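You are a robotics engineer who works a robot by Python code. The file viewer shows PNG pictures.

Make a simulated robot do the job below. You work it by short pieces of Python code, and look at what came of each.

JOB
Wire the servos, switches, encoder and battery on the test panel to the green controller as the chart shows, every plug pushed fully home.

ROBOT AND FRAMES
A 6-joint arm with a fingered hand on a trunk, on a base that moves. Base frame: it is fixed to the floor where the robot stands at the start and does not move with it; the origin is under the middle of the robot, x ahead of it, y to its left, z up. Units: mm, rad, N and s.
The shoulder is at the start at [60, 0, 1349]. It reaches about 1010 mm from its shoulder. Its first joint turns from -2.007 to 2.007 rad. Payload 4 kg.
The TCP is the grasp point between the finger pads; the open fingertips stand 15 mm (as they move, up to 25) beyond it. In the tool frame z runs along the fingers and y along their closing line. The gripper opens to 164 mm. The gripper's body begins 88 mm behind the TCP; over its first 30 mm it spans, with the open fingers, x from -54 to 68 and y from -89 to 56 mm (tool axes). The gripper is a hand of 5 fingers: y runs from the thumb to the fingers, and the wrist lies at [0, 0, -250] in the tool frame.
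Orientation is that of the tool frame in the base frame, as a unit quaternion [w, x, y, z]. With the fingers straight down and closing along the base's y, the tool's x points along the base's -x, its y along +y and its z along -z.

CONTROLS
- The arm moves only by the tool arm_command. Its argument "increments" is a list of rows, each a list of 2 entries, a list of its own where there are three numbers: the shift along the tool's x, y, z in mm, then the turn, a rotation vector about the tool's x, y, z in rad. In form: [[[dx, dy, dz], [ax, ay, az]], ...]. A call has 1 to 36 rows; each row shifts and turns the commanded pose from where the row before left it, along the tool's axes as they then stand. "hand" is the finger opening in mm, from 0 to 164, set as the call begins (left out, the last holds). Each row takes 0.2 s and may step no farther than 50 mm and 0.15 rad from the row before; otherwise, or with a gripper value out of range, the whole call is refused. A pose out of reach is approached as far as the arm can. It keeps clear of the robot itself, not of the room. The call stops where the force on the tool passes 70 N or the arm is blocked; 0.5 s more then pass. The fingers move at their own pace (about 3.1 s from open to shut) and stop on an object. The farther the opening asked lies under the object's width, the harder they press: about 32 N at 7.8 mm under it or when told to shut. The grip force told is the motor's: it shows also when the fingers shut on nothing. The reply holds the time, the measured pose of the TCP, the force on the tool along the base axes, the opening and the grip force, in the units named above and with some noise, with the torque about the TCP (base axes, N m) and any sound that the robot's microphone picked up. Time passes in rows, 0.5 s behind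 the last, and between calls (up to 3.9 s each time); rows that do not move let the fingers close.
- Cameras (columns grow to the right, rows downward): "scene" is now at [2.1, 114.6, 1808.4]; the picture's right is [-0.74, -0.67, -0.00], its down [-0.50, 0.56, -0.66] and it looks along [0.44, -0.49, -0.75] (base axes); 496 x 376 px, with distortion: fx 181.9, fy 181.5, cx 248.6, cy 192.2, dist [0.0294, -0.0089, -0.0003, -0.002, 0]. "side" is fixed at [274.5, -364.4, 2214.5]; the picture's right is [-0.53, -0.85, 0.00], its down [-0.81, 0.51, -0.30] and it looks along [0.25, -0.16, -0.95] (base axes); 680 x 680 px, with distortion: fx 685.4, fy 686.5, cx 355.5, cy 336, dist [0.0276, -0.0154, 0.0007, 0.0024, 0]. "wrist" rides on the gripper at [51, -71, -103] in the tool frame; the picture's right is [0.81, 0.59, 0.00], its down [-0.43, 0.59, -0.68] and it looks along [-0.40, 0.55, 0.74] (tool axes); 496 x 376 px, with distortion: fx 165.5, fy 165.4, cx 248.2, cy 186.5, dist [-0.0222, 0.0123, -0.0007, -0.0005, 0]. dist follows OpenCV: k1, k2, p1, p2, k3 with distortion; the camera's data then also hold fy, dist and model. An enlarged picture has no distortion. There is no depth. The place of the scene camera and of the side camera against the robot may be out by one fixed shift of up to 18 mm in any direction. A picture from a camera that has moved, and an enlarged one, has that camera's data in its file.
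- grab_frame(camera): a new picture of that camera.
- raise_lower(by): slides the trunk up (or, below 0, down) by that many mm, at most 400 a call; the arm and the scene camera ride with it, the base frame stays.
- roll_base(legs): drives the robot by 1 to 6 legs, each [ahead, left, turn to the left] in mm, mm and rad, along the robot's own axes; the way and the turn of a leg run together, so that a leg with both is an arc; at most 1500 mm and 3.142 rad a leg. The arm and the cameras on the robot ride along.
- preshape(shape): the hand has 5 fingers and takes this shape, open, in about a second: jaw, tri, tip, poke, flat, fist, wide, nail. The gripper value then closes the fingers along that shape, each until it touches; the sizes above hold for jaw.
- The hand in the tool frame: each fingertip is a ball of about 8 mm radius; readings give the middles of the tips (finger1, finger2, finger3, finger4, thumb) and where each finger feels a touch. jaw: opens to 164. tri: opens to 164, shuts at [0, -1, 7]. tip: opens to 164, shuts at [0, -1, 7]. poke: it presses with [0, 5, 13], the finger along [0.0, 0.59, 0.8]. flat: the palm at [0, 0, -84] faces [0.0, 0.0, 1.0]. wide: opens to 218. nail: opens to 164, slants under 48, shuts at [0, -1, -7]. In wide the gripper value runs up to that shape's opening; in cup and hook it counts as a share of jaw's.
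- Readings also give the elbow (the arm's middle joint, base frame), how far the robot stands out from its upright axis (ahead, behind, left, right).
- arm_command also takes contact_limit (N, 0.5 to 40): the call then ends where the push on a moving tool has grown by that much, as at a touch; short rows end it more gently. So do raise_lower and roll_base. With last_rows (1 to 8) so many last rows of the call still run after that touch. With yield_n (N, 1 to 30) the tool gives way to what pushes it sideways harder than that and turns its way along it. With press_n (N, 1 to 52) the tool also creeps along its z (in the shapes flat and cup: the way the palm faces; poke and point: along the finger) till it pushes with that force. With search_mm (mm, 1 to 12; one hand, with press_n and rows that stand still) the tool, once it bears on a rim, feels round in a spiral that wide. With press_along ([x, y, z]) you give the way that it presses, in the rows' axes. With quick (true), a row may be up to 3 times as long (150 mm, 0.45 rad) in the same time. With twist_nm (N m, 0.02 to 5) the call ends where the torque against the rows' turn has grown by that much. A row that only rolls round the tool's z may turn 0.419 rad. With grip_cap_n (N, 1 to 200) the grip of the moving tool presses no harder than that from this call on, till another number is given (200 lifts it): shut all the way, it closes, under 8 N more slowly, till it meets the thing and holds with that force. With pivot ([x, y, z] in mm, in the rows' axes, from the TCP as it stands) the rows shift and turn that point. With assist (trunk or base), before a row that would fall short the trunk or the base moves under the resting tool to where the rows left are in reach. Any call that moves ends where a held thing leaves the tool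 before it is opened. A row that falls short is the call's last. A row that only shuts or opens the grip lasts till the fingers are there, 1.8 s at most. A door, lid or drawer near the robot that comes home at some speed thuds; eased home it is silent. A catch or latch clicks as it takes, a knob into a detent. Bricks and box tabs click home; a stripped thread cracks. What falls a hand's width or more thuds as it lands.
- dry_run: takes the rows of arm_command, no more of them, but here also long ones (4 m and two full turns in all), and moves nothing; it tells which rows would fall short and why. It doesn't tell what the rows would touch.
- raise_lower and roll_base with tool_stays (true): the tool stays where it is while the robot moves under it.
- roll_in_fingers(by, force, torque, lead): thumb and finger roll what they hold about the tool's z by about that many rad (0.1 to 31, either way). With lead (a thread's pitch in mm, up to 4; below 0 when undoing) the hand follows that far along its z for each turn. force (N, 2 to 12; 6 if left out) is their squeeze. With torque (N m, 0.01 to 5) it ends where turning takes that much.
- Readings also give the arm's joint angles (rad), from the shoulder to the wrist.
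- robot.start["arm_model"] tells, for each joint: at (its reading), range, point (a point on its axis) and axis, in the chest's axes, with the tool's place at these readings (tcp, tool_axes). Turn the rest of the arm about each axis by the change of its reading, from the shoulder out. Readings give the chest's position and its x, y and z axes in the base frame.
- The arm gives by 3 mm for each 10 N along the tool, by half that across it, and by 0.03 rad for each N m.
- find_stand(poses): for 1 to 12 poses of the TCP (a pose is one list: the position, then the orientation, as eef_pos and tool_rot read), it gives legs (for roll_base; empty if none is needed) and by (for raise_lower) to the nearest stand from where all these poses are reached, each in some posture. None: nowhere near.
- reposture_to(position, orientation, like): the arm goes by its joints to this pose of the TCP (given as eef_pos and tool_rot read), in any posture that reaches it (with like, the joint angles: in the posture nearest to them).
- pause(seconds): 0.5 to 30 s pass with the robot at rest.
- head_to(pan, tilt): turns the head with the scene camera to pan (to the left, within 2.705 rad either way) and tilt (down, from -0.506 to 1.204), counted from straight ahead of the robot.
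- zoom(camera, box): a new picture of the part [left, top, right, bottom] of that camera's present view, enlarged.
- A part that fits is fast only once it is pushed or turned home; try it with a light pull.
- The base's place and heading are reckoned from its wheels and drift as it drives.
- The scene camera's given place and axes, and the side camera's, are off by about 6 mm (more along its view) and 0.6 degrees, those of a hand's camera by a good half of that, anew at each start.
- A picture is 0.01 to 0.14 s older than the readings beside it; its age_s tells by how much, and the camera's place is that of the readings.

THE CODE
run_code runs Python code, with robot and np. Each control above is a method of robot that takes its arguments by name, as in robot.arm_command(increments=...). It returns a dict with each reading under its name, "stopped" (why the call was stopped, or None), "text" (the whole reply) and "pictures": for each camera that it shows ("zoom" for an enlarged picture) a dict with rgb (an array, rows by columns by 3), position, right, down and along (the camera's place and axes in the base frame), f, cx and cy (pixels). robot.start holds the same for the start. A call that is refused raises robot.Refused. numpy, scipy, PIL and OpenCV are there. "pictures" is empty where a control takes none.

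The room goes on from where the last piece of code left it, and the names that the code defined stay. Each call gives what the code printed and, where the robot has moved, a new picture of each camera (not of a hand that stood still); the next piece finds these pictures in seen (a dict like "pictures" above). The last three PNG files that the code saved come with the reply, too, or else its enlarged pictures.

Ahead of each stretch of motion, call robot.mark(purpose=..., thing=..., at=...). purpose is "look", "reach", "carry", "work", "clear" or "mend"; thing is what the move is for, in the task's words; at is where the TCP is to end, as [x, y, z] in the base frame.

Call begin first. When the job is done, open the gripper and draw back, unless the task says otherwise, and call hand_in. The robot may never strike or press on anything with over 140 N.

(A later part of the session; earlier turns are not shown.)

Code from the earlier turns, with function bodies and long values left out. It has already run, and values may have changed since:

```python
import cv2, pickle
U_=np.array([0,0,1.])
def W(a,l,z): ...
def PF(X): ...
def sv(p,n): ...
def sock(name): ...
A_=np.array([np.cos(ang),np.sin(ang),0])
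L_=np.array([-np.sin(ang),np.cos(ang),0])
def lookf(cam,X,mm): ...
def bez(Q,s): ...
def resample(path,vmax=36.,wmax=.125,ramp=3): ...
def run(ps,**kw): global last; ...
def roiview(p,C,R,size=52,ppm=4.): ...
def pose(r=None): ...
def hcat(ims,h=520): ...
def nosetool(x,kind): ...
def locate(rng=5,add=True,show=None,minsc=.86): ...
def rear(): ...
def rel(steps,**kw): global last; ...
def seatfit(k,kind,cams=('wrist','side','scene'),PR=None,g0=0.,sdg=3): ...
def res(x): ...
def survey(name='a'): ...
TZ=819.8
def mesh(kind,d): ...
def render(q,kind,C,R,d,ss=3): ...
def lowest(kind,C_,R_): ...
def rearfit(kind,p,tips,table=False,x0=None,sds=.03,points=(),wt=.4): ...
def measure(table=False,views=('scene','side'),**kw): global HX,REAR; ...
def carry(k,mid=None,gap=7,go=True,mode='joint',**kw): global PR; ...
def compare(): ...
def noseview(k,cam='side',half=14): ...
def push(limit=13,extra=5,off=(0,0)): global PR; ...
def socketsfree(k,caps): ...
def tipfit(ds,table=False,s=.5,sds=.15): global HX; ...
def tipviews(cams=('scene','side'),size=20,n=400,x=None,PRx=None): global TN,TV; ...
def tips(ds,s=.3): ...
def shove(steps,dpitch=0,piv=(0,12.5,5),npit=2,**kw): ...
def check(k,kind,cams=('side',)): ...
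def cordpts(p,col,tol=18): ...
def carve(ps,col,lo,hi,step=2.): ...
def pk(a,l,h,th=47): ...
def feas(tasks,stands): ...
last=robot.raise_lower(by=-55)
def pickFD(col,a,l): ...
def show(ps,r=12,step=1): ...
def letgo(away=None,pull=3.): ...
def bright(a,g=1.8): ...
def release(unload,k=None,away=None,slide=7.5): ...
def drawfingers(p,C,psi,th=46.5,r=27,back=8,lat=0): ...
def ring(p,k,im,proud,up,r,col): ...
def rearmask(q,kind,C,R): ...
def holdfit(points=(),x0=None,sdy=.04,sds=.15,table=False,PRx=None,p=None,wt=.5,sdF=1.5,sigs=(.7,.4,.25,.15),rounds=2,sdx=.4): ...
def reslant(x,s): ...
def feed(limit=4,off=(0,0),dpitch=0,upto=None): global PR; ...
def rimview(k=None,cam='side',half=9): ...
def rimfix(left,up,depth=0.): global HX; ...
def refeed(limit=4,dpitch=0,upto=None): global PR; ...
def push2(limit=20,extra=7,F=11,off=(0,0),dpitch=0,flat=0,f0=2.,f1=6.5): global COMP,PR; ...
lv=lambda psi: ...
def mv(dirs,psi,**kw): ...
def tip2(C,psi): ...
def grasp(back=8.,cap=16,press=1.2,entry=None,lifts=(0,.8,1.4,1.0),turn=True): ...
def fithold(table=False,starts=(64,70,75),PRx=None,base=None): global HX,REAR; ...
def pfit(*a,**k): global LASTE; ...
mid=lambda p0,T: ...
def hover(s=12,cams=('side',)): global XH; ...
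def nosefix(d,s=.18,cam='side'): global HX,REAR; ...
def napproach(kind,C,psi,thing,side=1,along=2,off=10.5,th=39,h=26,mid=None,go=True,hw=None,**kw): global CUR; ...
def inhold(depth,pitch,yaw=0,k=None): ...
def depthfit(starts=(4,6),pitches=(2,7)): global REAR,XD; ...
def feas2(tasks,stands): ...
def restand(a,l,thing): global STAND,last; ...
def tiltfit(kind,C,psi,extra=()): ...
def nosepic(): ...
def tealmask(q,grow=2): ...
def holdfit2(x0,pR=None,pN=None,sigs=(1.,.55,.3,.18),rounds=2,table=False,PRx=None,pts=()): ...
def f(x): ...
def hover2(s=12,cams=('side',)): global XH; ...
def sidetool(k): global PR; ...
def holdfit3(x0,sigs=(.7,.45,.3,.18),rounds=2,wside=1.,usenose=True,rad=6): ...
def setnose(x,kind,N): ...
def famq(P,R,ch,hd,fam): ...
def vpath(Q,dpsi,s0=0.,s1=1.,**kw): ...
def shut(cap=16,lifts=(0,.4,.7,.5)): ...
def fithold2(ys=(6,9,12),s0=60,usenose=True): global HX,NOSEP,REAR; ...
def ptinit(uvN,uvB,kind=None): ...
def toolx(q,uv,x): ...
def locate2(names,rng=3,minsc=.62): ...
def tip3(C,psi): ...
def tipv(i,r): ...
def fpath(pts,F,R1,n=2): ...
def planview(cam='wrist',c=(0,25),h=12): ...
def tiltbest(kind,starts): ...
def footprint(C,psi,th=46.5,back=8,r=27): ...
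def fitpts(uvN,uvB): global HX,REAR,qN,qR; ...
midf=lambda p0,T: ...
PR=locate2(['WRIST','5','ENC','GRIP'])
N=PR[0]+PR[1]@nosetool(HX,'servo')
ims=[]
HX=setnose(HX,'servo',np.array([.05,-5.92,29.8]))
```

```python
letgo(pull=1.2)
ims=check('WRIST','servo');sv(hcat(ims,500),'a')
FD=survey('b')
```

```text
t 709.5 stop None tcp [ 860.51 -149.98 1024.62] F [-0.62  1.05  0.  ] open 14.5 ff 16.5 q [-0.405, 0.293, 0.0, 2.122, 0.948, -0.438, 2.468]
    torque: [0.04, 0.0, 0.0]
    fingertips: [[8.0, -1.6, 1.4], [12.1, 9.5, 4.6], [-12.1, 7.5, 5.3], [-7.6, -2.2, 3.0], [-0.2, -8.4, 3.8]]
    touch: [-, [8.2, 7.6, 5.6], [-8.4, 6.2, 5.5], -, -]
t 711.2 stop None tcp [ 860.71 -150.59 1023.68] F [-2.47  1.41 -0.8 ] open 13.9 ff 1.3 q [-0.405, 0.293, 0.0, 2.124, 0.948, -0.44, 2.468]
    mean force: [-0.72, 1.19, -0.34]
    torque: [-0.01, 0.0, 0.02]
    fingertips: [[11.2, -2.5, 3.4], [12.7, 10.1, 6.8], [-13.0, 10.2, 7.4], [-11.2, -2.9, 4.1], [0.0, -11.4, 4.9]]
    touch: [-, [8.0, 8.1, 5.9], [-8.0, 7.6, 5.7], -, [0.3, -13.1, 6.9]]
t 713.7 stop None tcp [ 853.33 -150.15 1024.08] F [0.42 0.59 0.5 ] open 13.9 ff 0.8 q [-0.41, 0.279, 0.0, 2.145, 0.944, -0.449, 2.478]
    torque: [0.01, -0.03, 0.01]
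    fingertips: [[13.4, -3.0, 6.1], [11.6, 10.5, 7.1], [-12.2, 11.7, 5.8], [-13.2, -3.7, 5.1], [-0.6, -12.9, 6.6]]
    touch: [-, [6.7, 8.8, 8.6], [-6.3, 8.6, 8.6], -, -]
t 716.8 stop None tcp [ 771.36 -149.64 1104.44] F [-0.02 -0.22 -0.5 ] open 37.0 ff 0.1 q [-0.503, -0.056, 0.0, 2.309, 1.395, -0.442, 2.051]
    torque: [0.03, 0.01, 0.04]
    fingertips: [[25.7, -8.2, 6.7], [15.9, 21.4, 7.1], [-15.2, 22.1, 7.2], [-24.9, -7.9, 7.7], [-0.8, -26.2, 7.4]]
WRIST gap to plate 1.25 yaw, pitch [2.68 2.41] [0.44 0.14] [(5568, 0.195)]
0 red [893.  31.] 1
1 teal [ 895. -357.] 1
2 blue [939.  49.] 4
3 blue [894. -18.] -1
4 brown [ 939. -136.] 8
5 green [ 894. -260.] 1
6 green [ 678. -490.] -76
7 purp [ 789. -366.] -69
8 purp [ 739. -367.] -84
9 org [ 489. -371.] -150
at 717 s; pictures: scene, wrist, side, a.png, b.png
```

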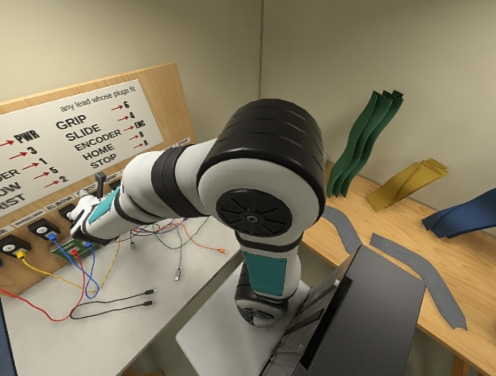

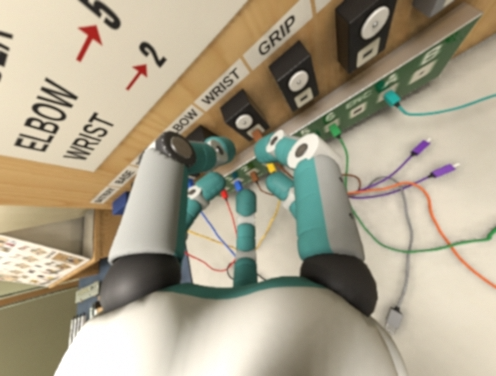

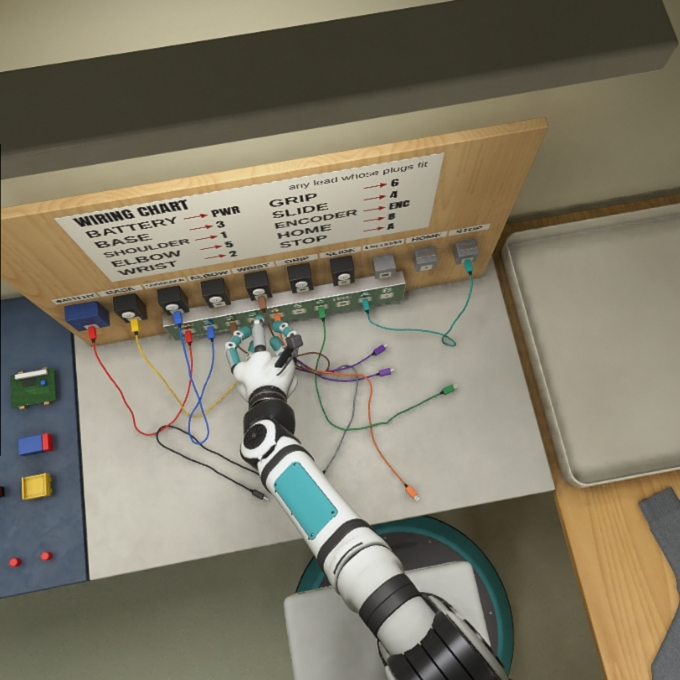

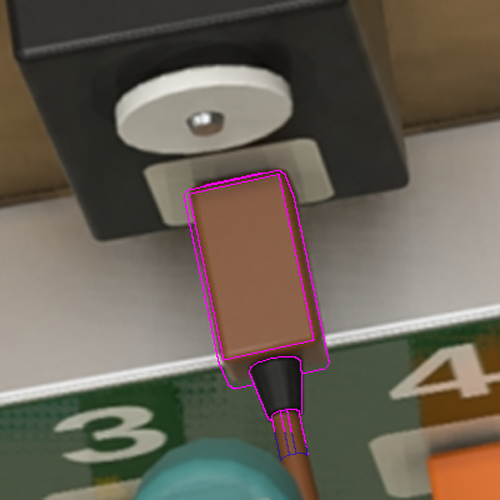

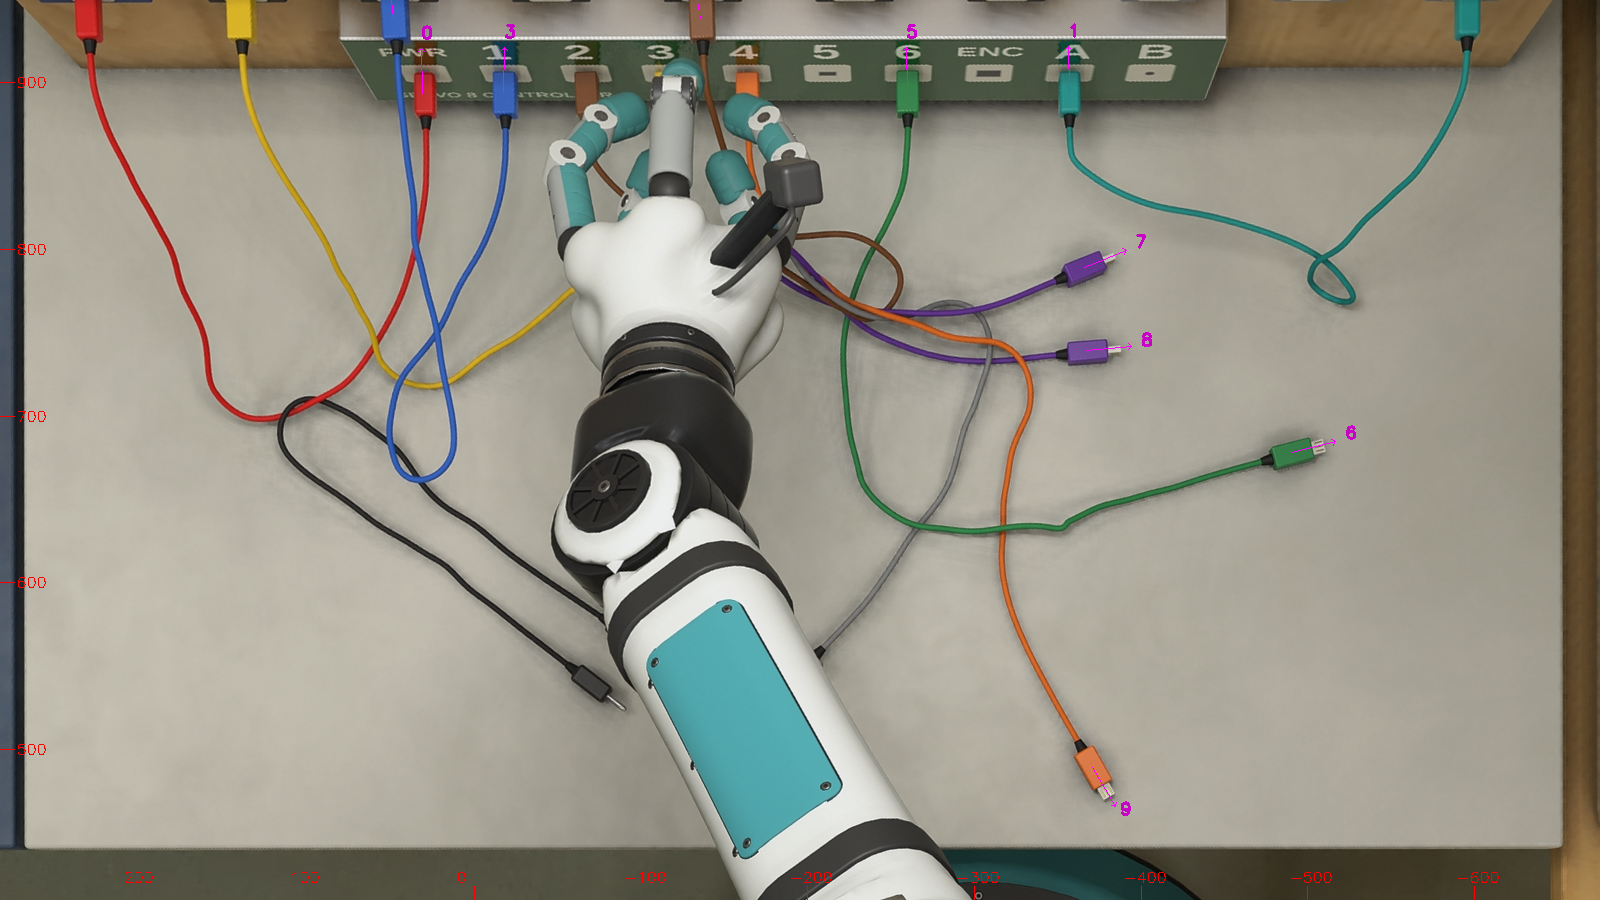

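```python
ims=[]
for k in ('WRIST','SHOULDER','BASE'):
    ims+=check(k,'servo')
sv(hcat(ims,500),'a')
p=lookf('wrist',sock('WRIST')-8*A_,22);p2=lookf('side',sock('WRIST')-8*A_,22);p3=lookf('scene',sock('WRIST')-8*A_,40)
sv(hcat([bright(p['rgb'],1.4),bright(p2['rgb'],1.3),p3['rgb']],520),'b')
```

```text
WRIST gap to plate 1.24 yaw, pitch [2.65 2.65] [0.43 0.13] [(5569, 0.193)]
SHOULDER gap to plate 0.57 yaw, pitch [2.05 4.7 ] [0.02 0.12] [(5920, 0.182)]
BASE gap to plate 0.33 yaw, pitch [0.6  5.45] [0.26 0.15] [(6062, 0.192)]
at 717 s; pictures: a.png, b.png
```

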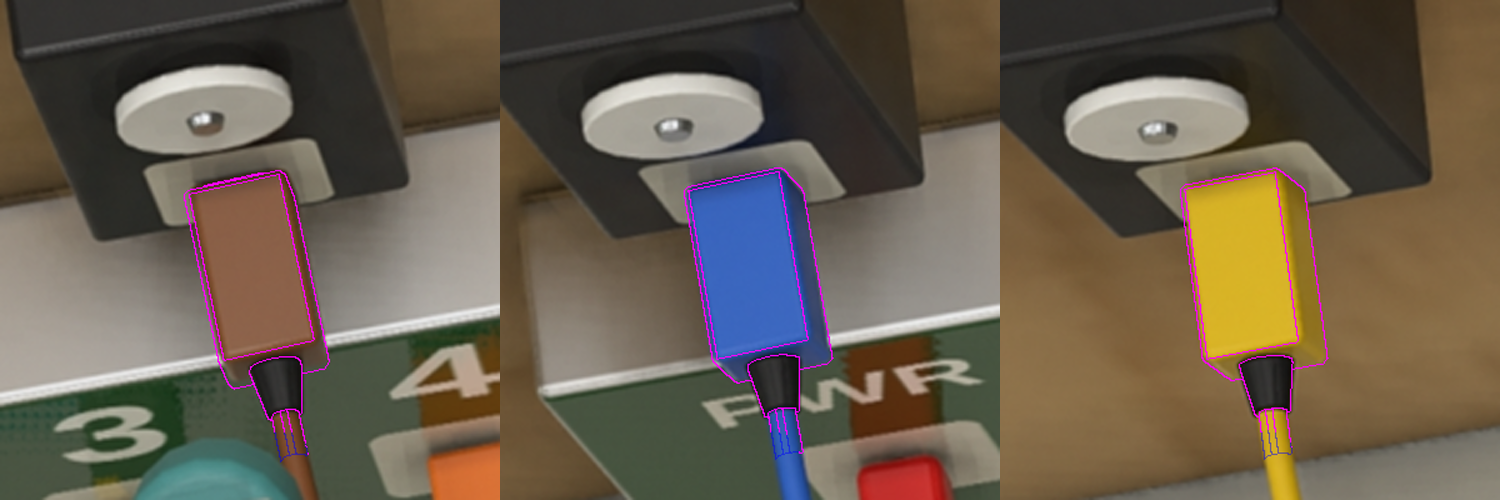

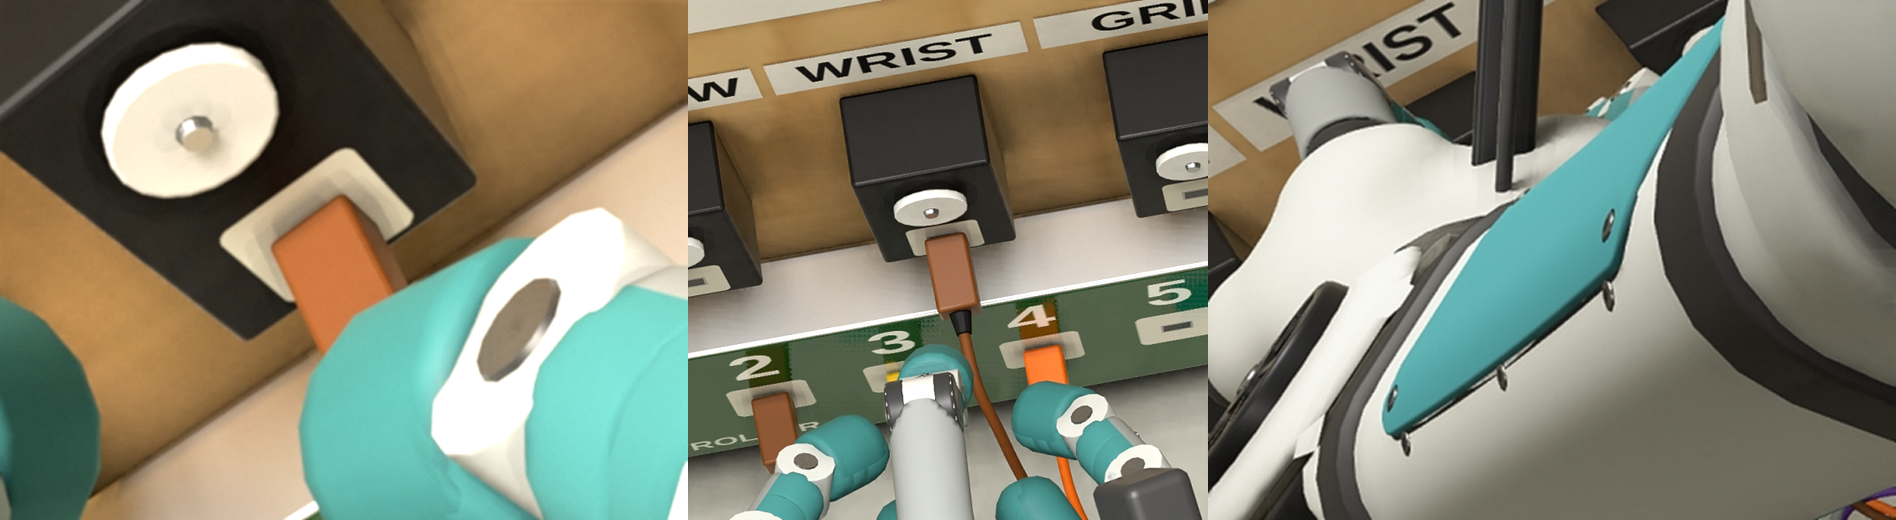

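```python
T=W(852.8,-150.0,1023.9);P,R=pose()
robot.mark(purpose='work',thing='brown servo lead: press its plug fully home in WRIST',at=(T+4*A_).tolist())
Q=[P,P+np.array([0,0,-30.])+25*A_,T-22*A_+4*U_,T]
path=[(bez(Q,s),R) for s in np.linspace(0,1,60)]
ps=resample(path,vmax=24)
print(len(ps),[PF(p[0]).round(1) for p in ps])
run(ps,hand=36,contact_limit=8)
sv(hcat([rear(),nosepic()],600),'a')
```

```text
8 [array([ 774.2, -149.6, 1101. ]), array([ 781.7, -149.7, 1091.8]), array([ 793.9, -149.7, 1076.8]), array([ 808.4, -149.8, 1059.8]), array([ 823.6, -149.9, 1043.6]), array([ 838.2, -150. , 1031. ]), array([ 848.5, -150. , 1025.1]), array([ 852.8, -150. , 1023.9])]
t 722.0 stop None tcp [ 852.11 -151.36 1024.29] F [-6.36 -0.73  2.3 ] open 36.2 ff 0.0 q [-0.41, 0.279, 0.0, 2.147, 0.937, -0.45, 2.485]
    torque: [-0.03, -0.09, 0.01]
    fingertips: [[25.7, -8.2, 6.7], [15.7, 21.2, 6.7], [-15.4, 21.1, 7.1], [-24.9, -7.9, 7.7], [-0.3, -22.1, 5.1]]
    touch: [-, -, -, -, [-2.8, -22.7, 14.4]]
at 722 s; pictures: scene, wrist, side, a.png
```

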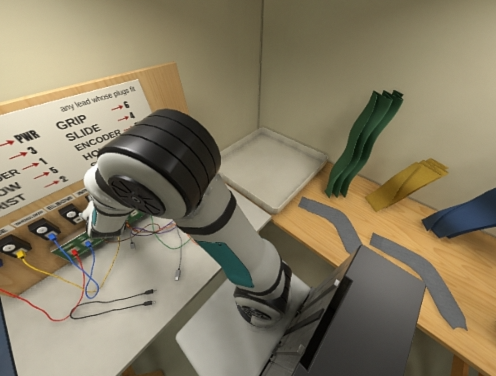

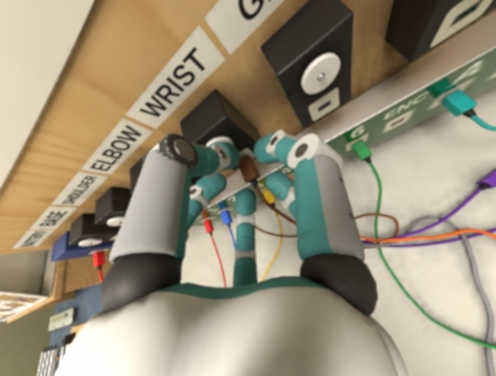

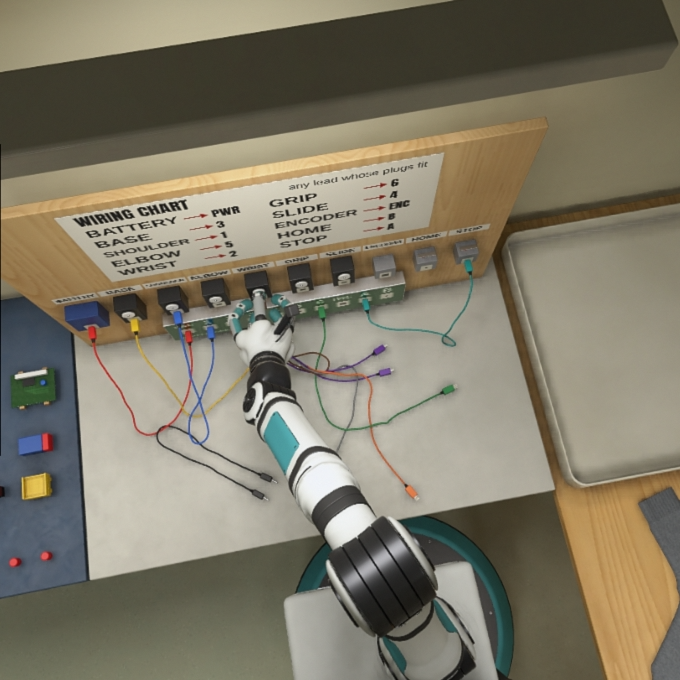

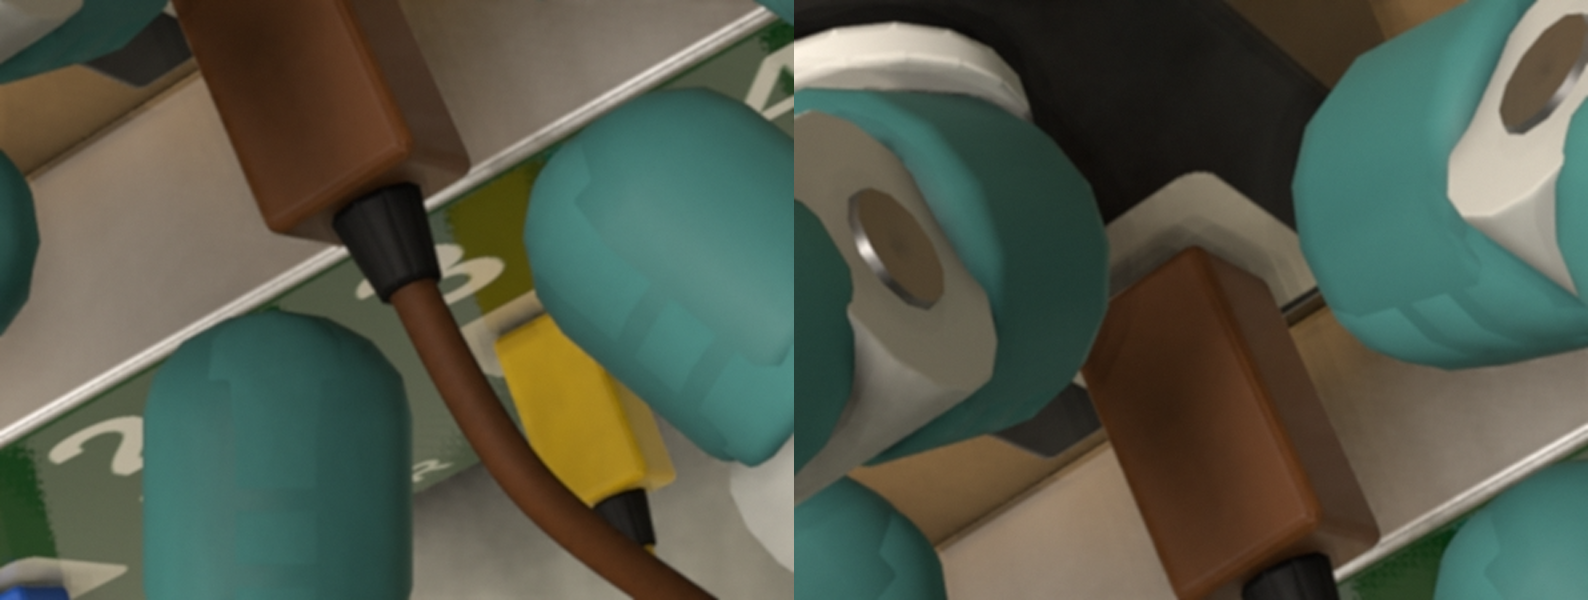

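```python
PR=locate()
x,ims=seatfit('WRIST','servo',('wrist',),PR,g0=.8);sv(hcat(ims,600),'a')
rel([(0,1.0,0),(0,.3,0),(0,0,0),(0,0,0)],hand=6,grip_cap_n=16)
sv(hcat([rear(),nosepic()],600),'b')
```

```text
located by ['ENC', 'GRIP'] shift [ 0.35 -0.17 -0.01] turn mrad [-0.43 -0.37  0.41] sd [0.4  0.29 0.64] chi 0.1
WRIST gap to plate 0.29 yaw, pitch [2.01 6.18] [-0.29  0.01] [(6168, 0.22)]
t 727.7 stop None tcp [ 853.94 -150.19 1022.93] F [-2.45  0.24 -4.4 ] open 21.1 ff 15.6 q [-0.41, 0.283, 0.0, 2.142, 0.949, -0.445, 2.473]
    mean force: [-2.59, 1.14, -3.75]
    torque: [0.01, 0.14, 0.01]
    fingertips: [[9.0, -3.2, 2.6], [10.9, 10.9, 5.2], [-10.6, 11.2, 5.1], [-8.7, -3.3, 2.5], [0.2, -10.6, 2.0]]
    touch: [[5.8, -2.1, 5.6], [6.9, 11.9, 12.5], [-6.9, 10.1, 12.0], [-5.8, -2.5, 4.9], -]
at 730 s; pictures: scene, wrist, side, a.png, b.png
```

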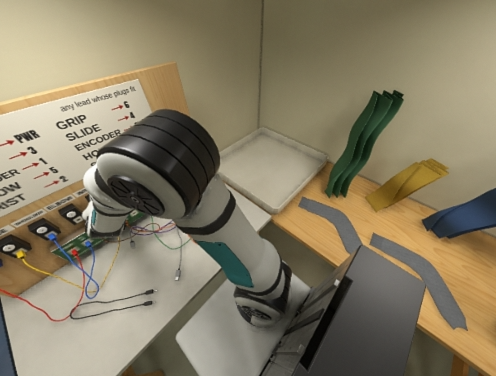

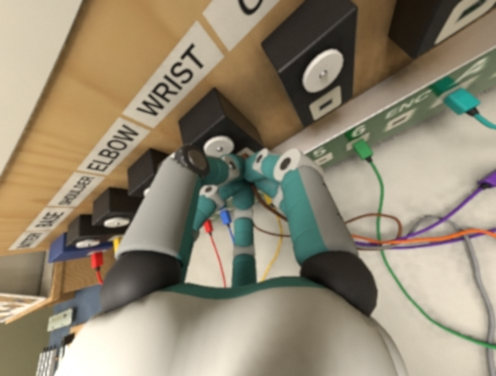

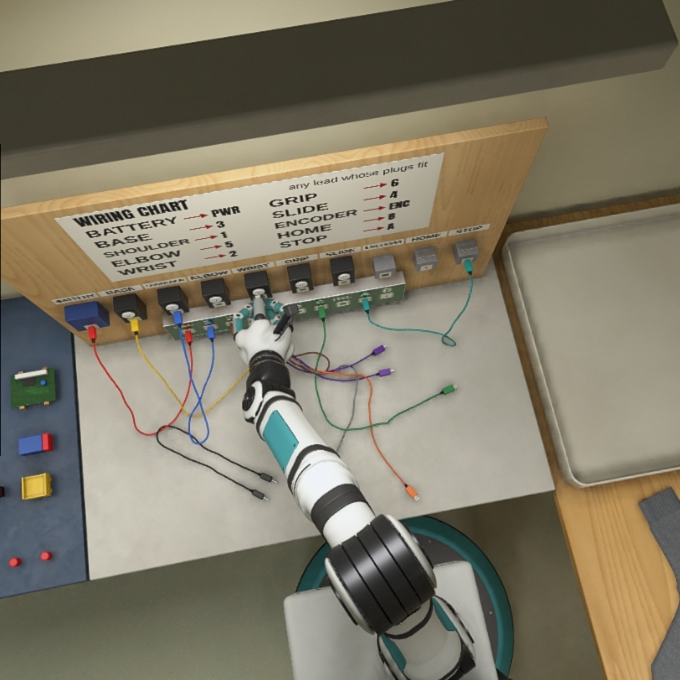

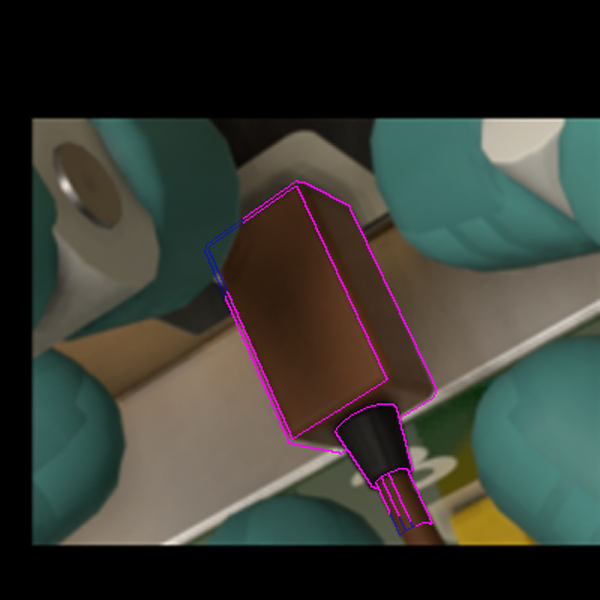

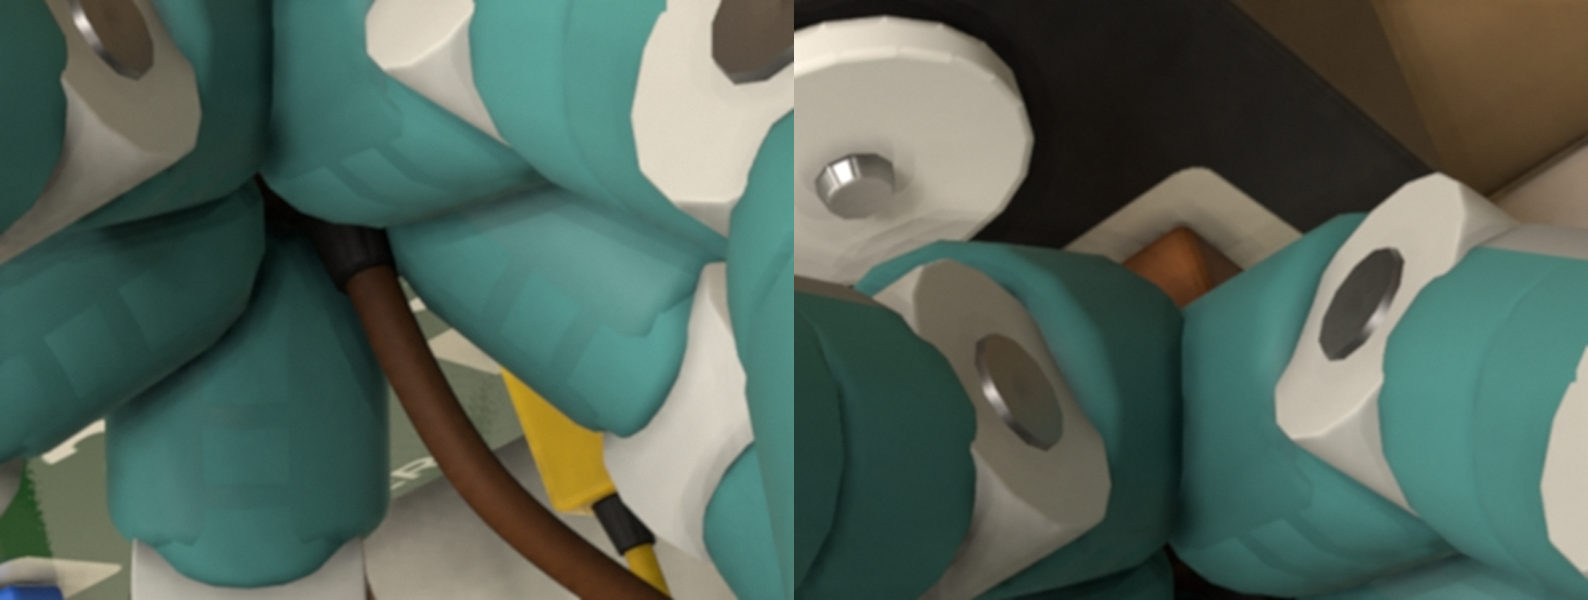

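```python
shove([(1.4,-.15,-.45)]*5,contact_limit=13)
sv(hcat([rear(),nosepic()],600),'b')
```

```text
t 732.9 stop None tcp [ 855.11 -150.18 1021.35] F [-14.98   1.63  -0.8 ] open 21.7 ff 15.5 q [-0.407, 0.291, 0.0, 2.133, 0.944, -0.438, 2.475]
    torque: [0.09, 0.12, -0.02]
    fingertips: [[8.9, -1.8, 1.6], [9.2, 11.4, 4.8], [-10.6, 11.2, 5.1], [-8.8, -1.9, 1.2], [0.1, -9.8, 1.7]]
    touch: [[6.0, -0.8, 7.1], [5.4, 10.9, 11.9], [-6.9, 10.1, 11.3], [-6.1, -0.7, 6.7], -]
at 735 s; pictures: scene, wrist, side, b.png
```

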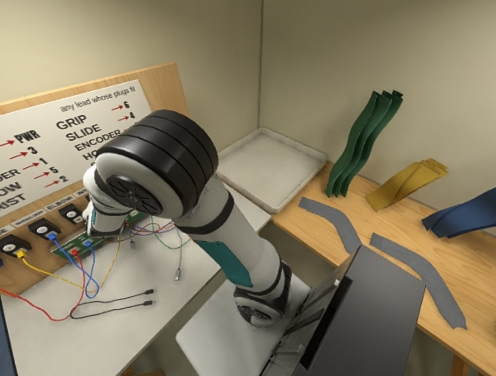

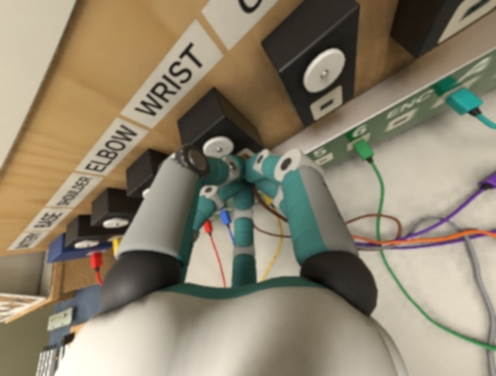

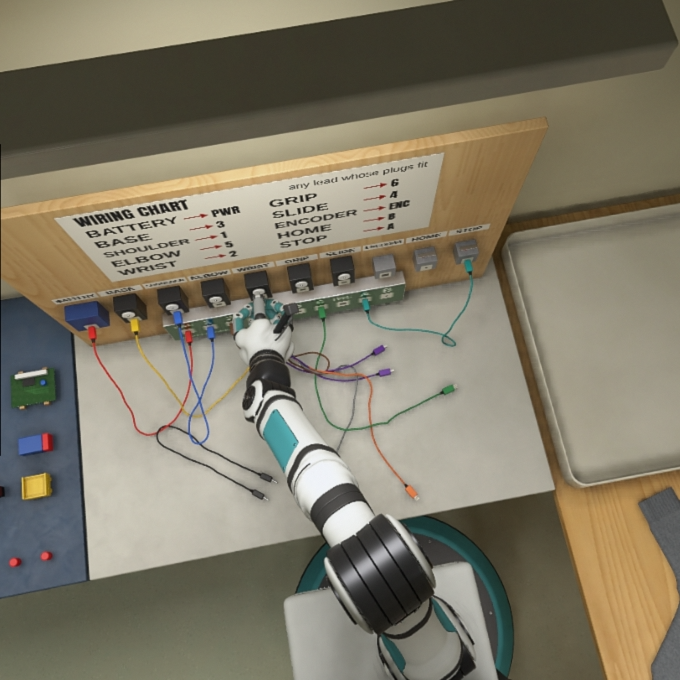

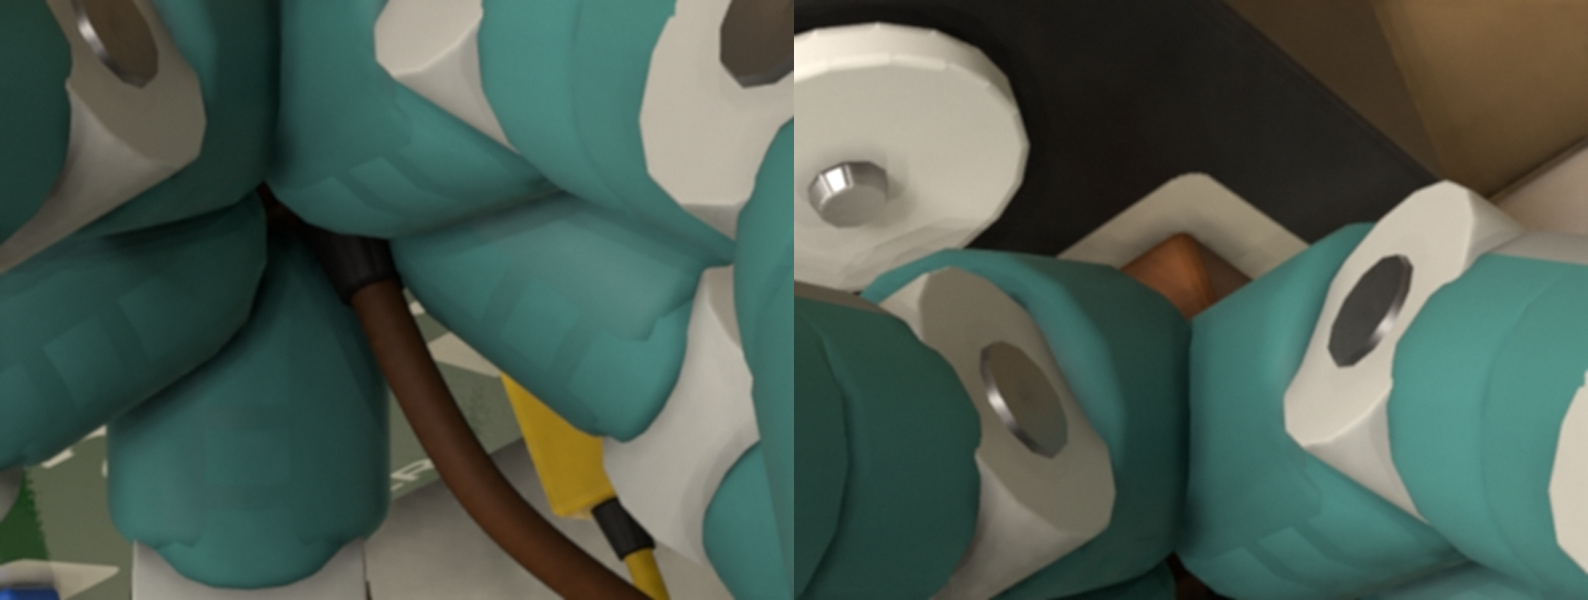

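```python
rel([(-2,.2,.3),(-2,.2,.3),(-1.5,.1,.2),(-1,0,0)])
robot.mark(purpose='clear',thing='brown servo lead',at=(pose()[0]-85*A_+80*U_).tolist())
rel([(0,0,0)]*2,grip_cap_n=1)
rel([(-1.5,0,0),(-3,0,0),(-5,0,0),(-8,0,3),(-14,0,12),(-18,0,20),(-18,0,22),(-12,0,16),(-5,0,7)],hand=38,grip_cap_n=16)
ims=check('WRIST','servo');sv(hcat(ims,500),'a')
FD=survey('b')
```

```text
t 737.8 stop None tcp [ 854.85 -149.72 1020.95] F [-2.76  0.76 -3.2 ] open 21.3 ff 15.8 q [-0.41, 0.286, 0.0, 2.14, 0.941, -0.445, 2.482]
    torque: [0.03, 0.04, -0.02]
    fingertips: [[8.9, -1.8, 1.6], [9.2, 11.4, 4.8], [-10.6, 11.2, 5.1], [-8.8, -1.9, 1.2], [0.1, -9.8, 1.7]]
    touch: [[5.0, -0.7, 7.3], [6.1, 11.2, 11.8], [-6.6, 10.4, 10.5], [-5.8, -1.1, 6.5], -]
t 739.3 stop None tcp [ 854.99 -149.36 1022.72] F [-0.85 -0.01 -1.7 ] open 21.6 ff 2.2 q [-0.412, 0.286, 0.0, 2.14, 0.942, -0.45, 2.48]
    mean force: [-1.71, 0.77, -2.84]
    torque: [0.03, 0.03, -0.02]
    fingertips: [[10.4, -3.3, 3.0], [11.1, 13.0, 5.2], [-10.6, 11.2, 5.1], [-12.2, -3.9, 3.0], [-0.1, -15.4, 4.3]]
    touch: [-, [6.7, 10.7, 10.9], [-6.0, 9.7, 10.4], -, -]
t 742.2 stop None tcp [ 768.69 -150.57 1101.32] F [-0.02 -0.22  0.2 ] open 37.3 ff 0.2 q [-0.508, -0.058, 0.0, 2.32, 1.382, -0.447, 2.066]
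    torque: [0.01, -0.01, 0.03]
    fingertips: [[25.7, -8.1, 6.8], [16.3, 21.8, 5.8], [-15.6, 21.5, 7.1], [-25.0, -7.6, 6.3], [-0.5, -27.3, 7.0]]
WRIST gap to plate -0.34 yaw, pitch [0.6  2.34] [ 0.29 -0.12] [(5662, 0.184)]
0 red [893.  31.] 2
1 blk [940.  31.] 141
2 teal [ 894. -357.] 1
3 blue [939.  49.] 5
4 blue [894. -18.] -1
5 brown [ 939. -135.] 4
6 grey [615. -38.] 63
7 green [ 894. -260.] 1
8 green [ 678. -490.] -76
9 purp [ 789. -365.] -71
10 purp [ 739. -367.] -87
11 org [ 489. -371.] -150
at 742 s; pictures: scene, wrist, side, a.png, b.png
```

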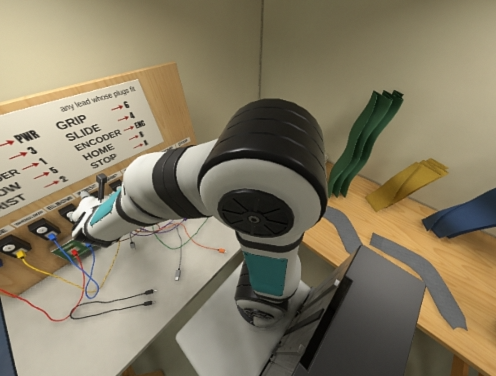

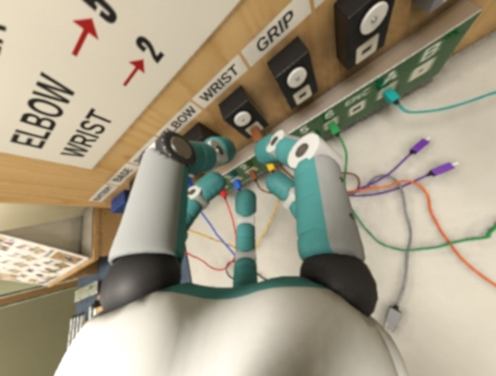

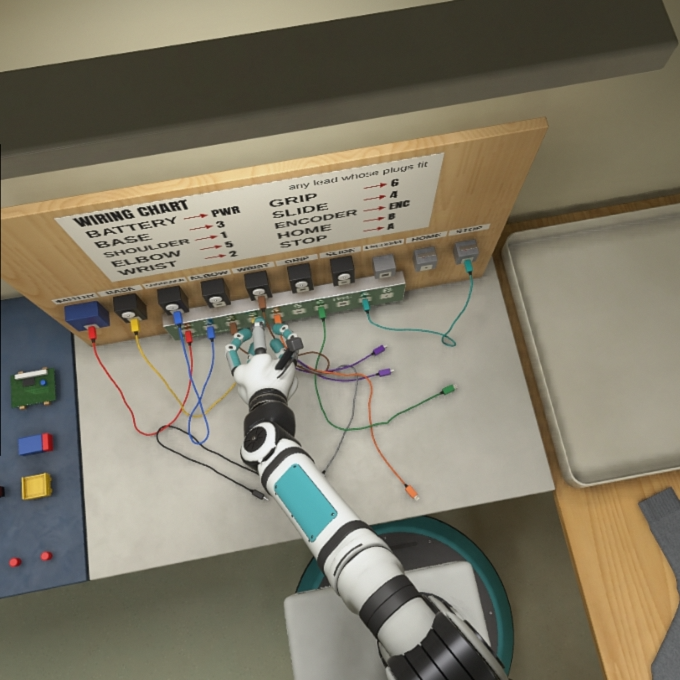

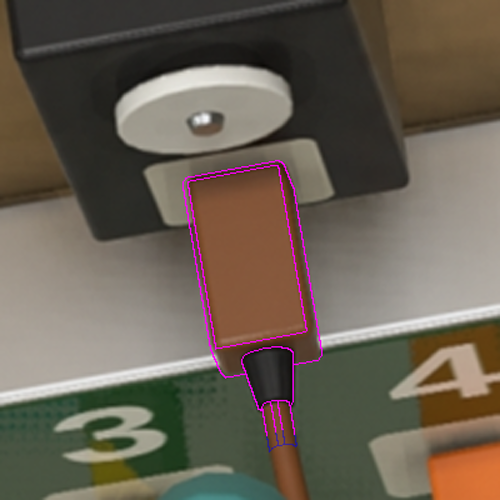

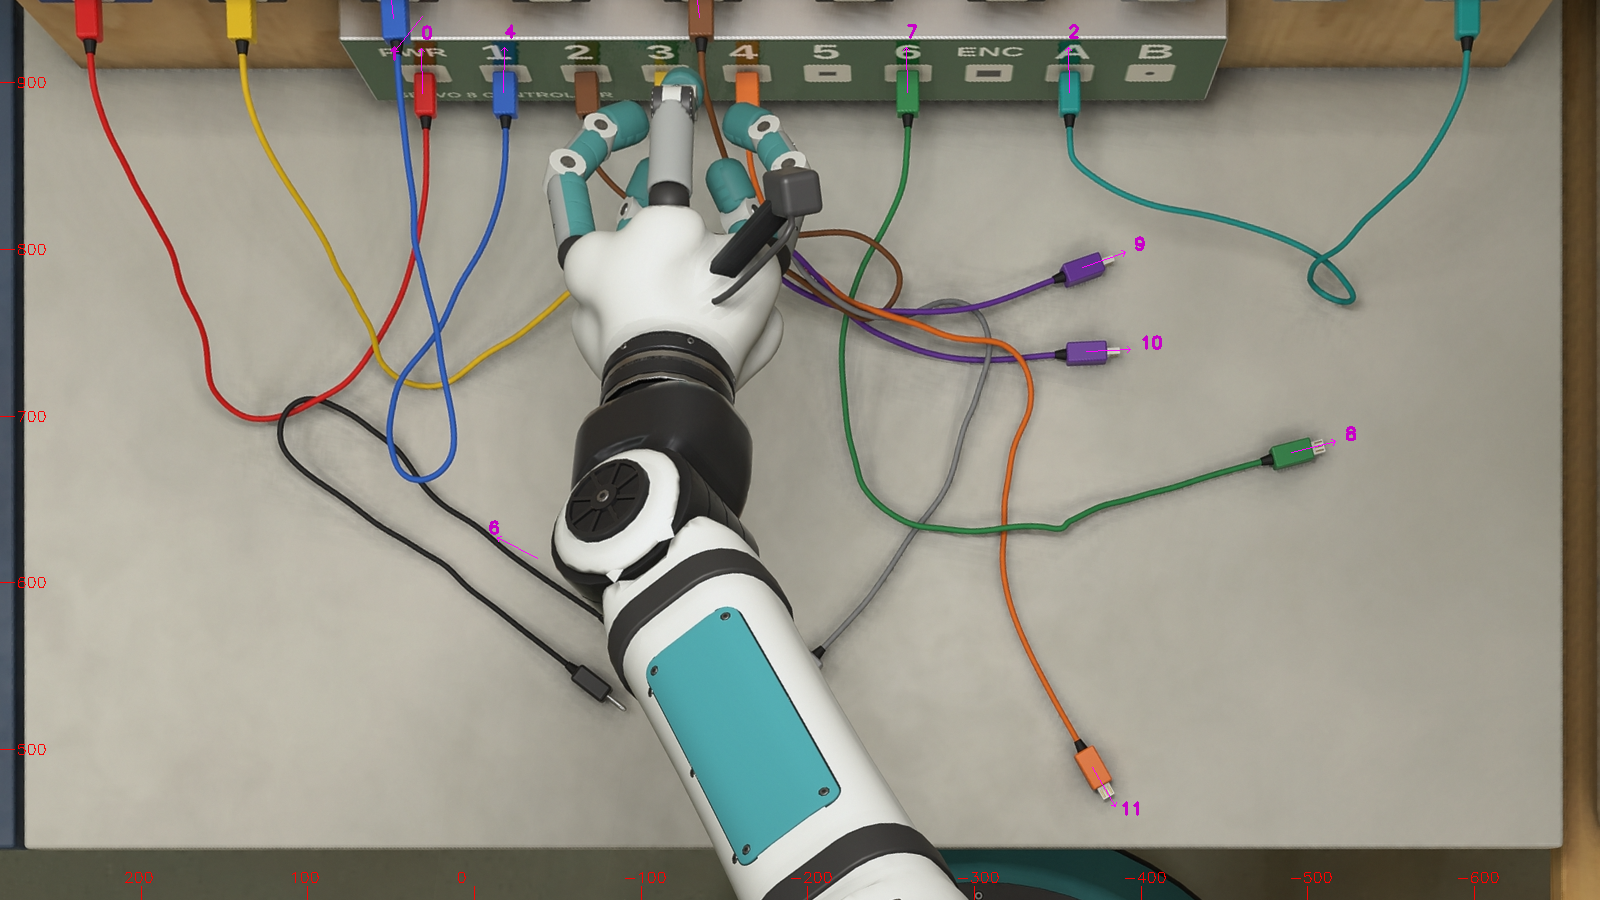

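```python
KIND={'PWR':'barrel','BATTERY':'barrel','A':'jack','STOP':'jack','B':'jack','HOME':'jack','ENC':'usb','ENCODER':'usb'}
def allseats(names,n=380):
    ims=[]
    for k in names:
        kind=KIND.get(k,'servo');x,im=seatfit(k,kind,('side',),None,g0=.3)
        p=lookf('side',sock(k)-6*A_,12);q=roiview(p,sock(k)-5*A_,np.eye(3),size=16,ppm=12)
        i=cv2.resize(bright(q['rgb'],1.25),(n,n),interpolation=cv2.INTER_CUBIC);cv2.putText(i,f'{k} {x[0]:.2f} p{np.degrees(x[2]):.1f} y{np.degrees(x[1]):.1f}',(5,22),0,.65,(255,255,0),2);ims.append(i)
    while len(ims)%5: ims.append(ims[0]*0)
    return np.vstack([np.hstack(ims[i:i+5]) for i in range(0,len(ims),5)])
sv(allseats(['BATTERY','BASE','SHOULDER','WRIST','STOP','PWR','1','6','A']),'a')
```

```text
BATTERY gap to plate -0.17 yaw, pitch [1.84 4.75] [0.41 0.06] [(5152, 0.257)]
BASE gap to plate 0.31 yaw, pitch [0.51 5.43] [0.23 0.12] [(6062, 0.192)]
SHOULDER gap to plate 0.55 yaw, pitch [2.04 4.68] [0.01 0.09] [(5920, 0.181)]
WRIST gap to plate -0.34 yaw, pitch [0.64 3.14] [0.3  0.14] [(5658, 0.184)]
STOP gap to plate -0.28 yaw, pitch [0.37 4.54] [0.14 0.48] [(5101, 0.221)]
PWR gap to plate -0.11 yaw, pitch [0.85 4.41] [0.43 0.  ] [(4862, 0.264)]
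1 gap to plate -0.1 yaw, pitch [-0.3   4.21] [0.12 0.11] [(5749, 0.164)]
6 gap to plate -0.22 yaw, pitch [-0.13  1.51] [0.21 0.12] [(5454, 0.158)]
A gap to plate -0.19 yaw, pitch [0.7  2.67] [0.03 0.17] [(4737, 0.233)]
at 742 s; pictures: a.png
```

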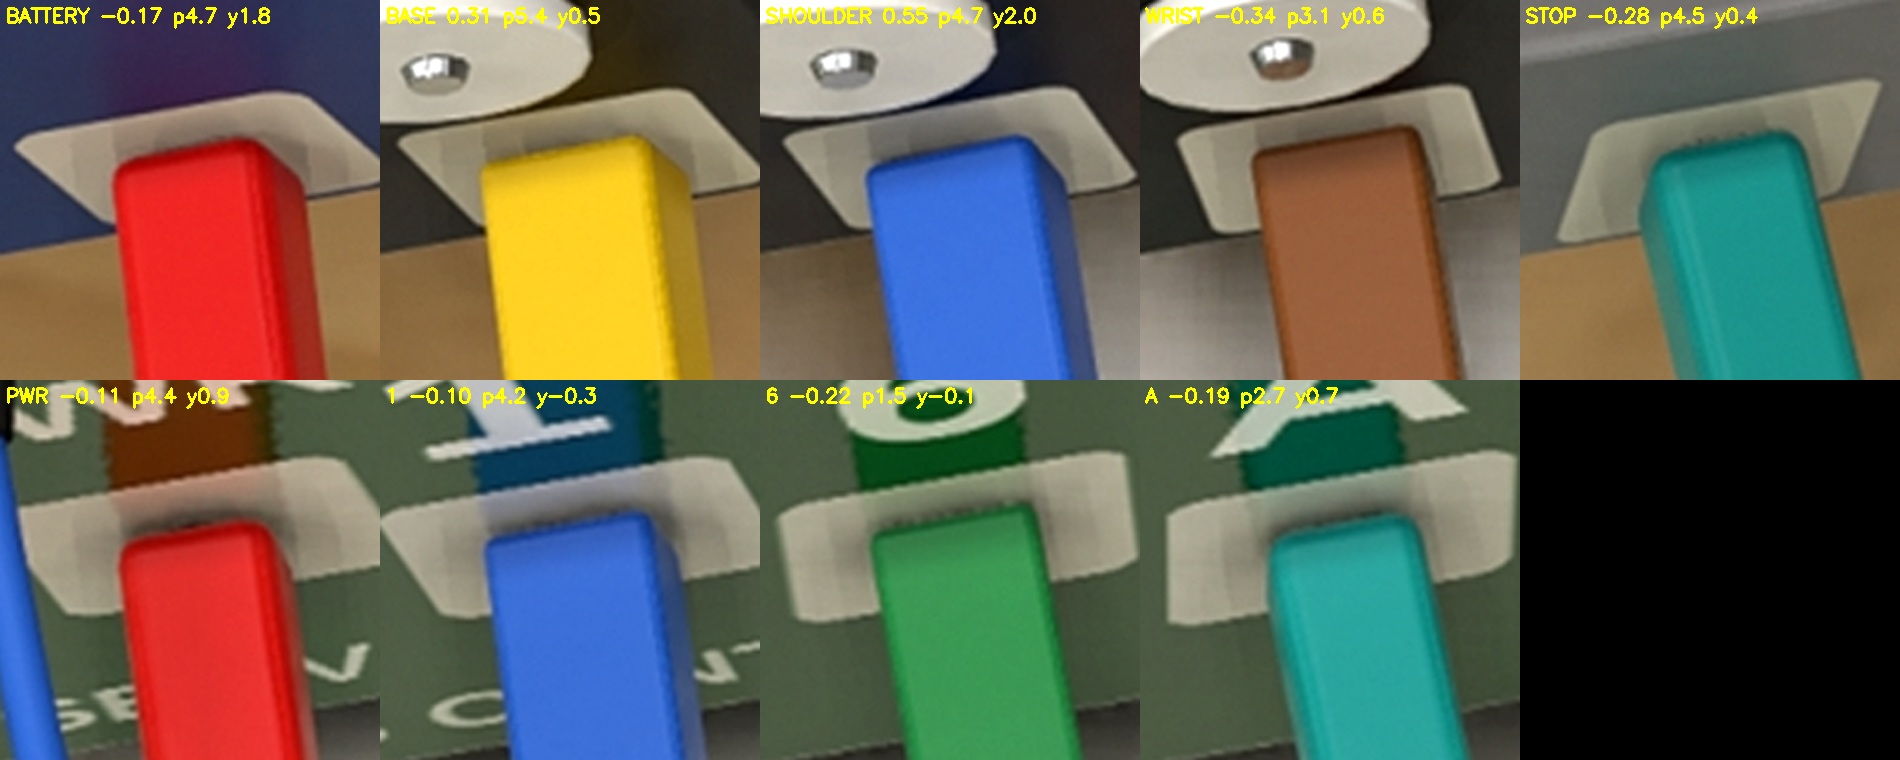

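```python
ims=[]
for a_,l_ in ((789,-366),(739,-367)):
    C=W(a_,l_,TZ+6)
    row=[]
    for cam,s in (('side',10),('wrist',30),('scene',30)):
        p=lookf(cam,C,s)
        q=roiview(p,C-6*L_,np.eye(3),size=30,ppm=8)
        row.append(cv2.resize(bright(q['rgb'],1.1),(560,560),interpolation=cv2.INTER_CUBIC))
    ims.append(np.hstack(row))
sv(np.vstack(ims),'a')
```

```text
at 742 s; pictures: a.png
```

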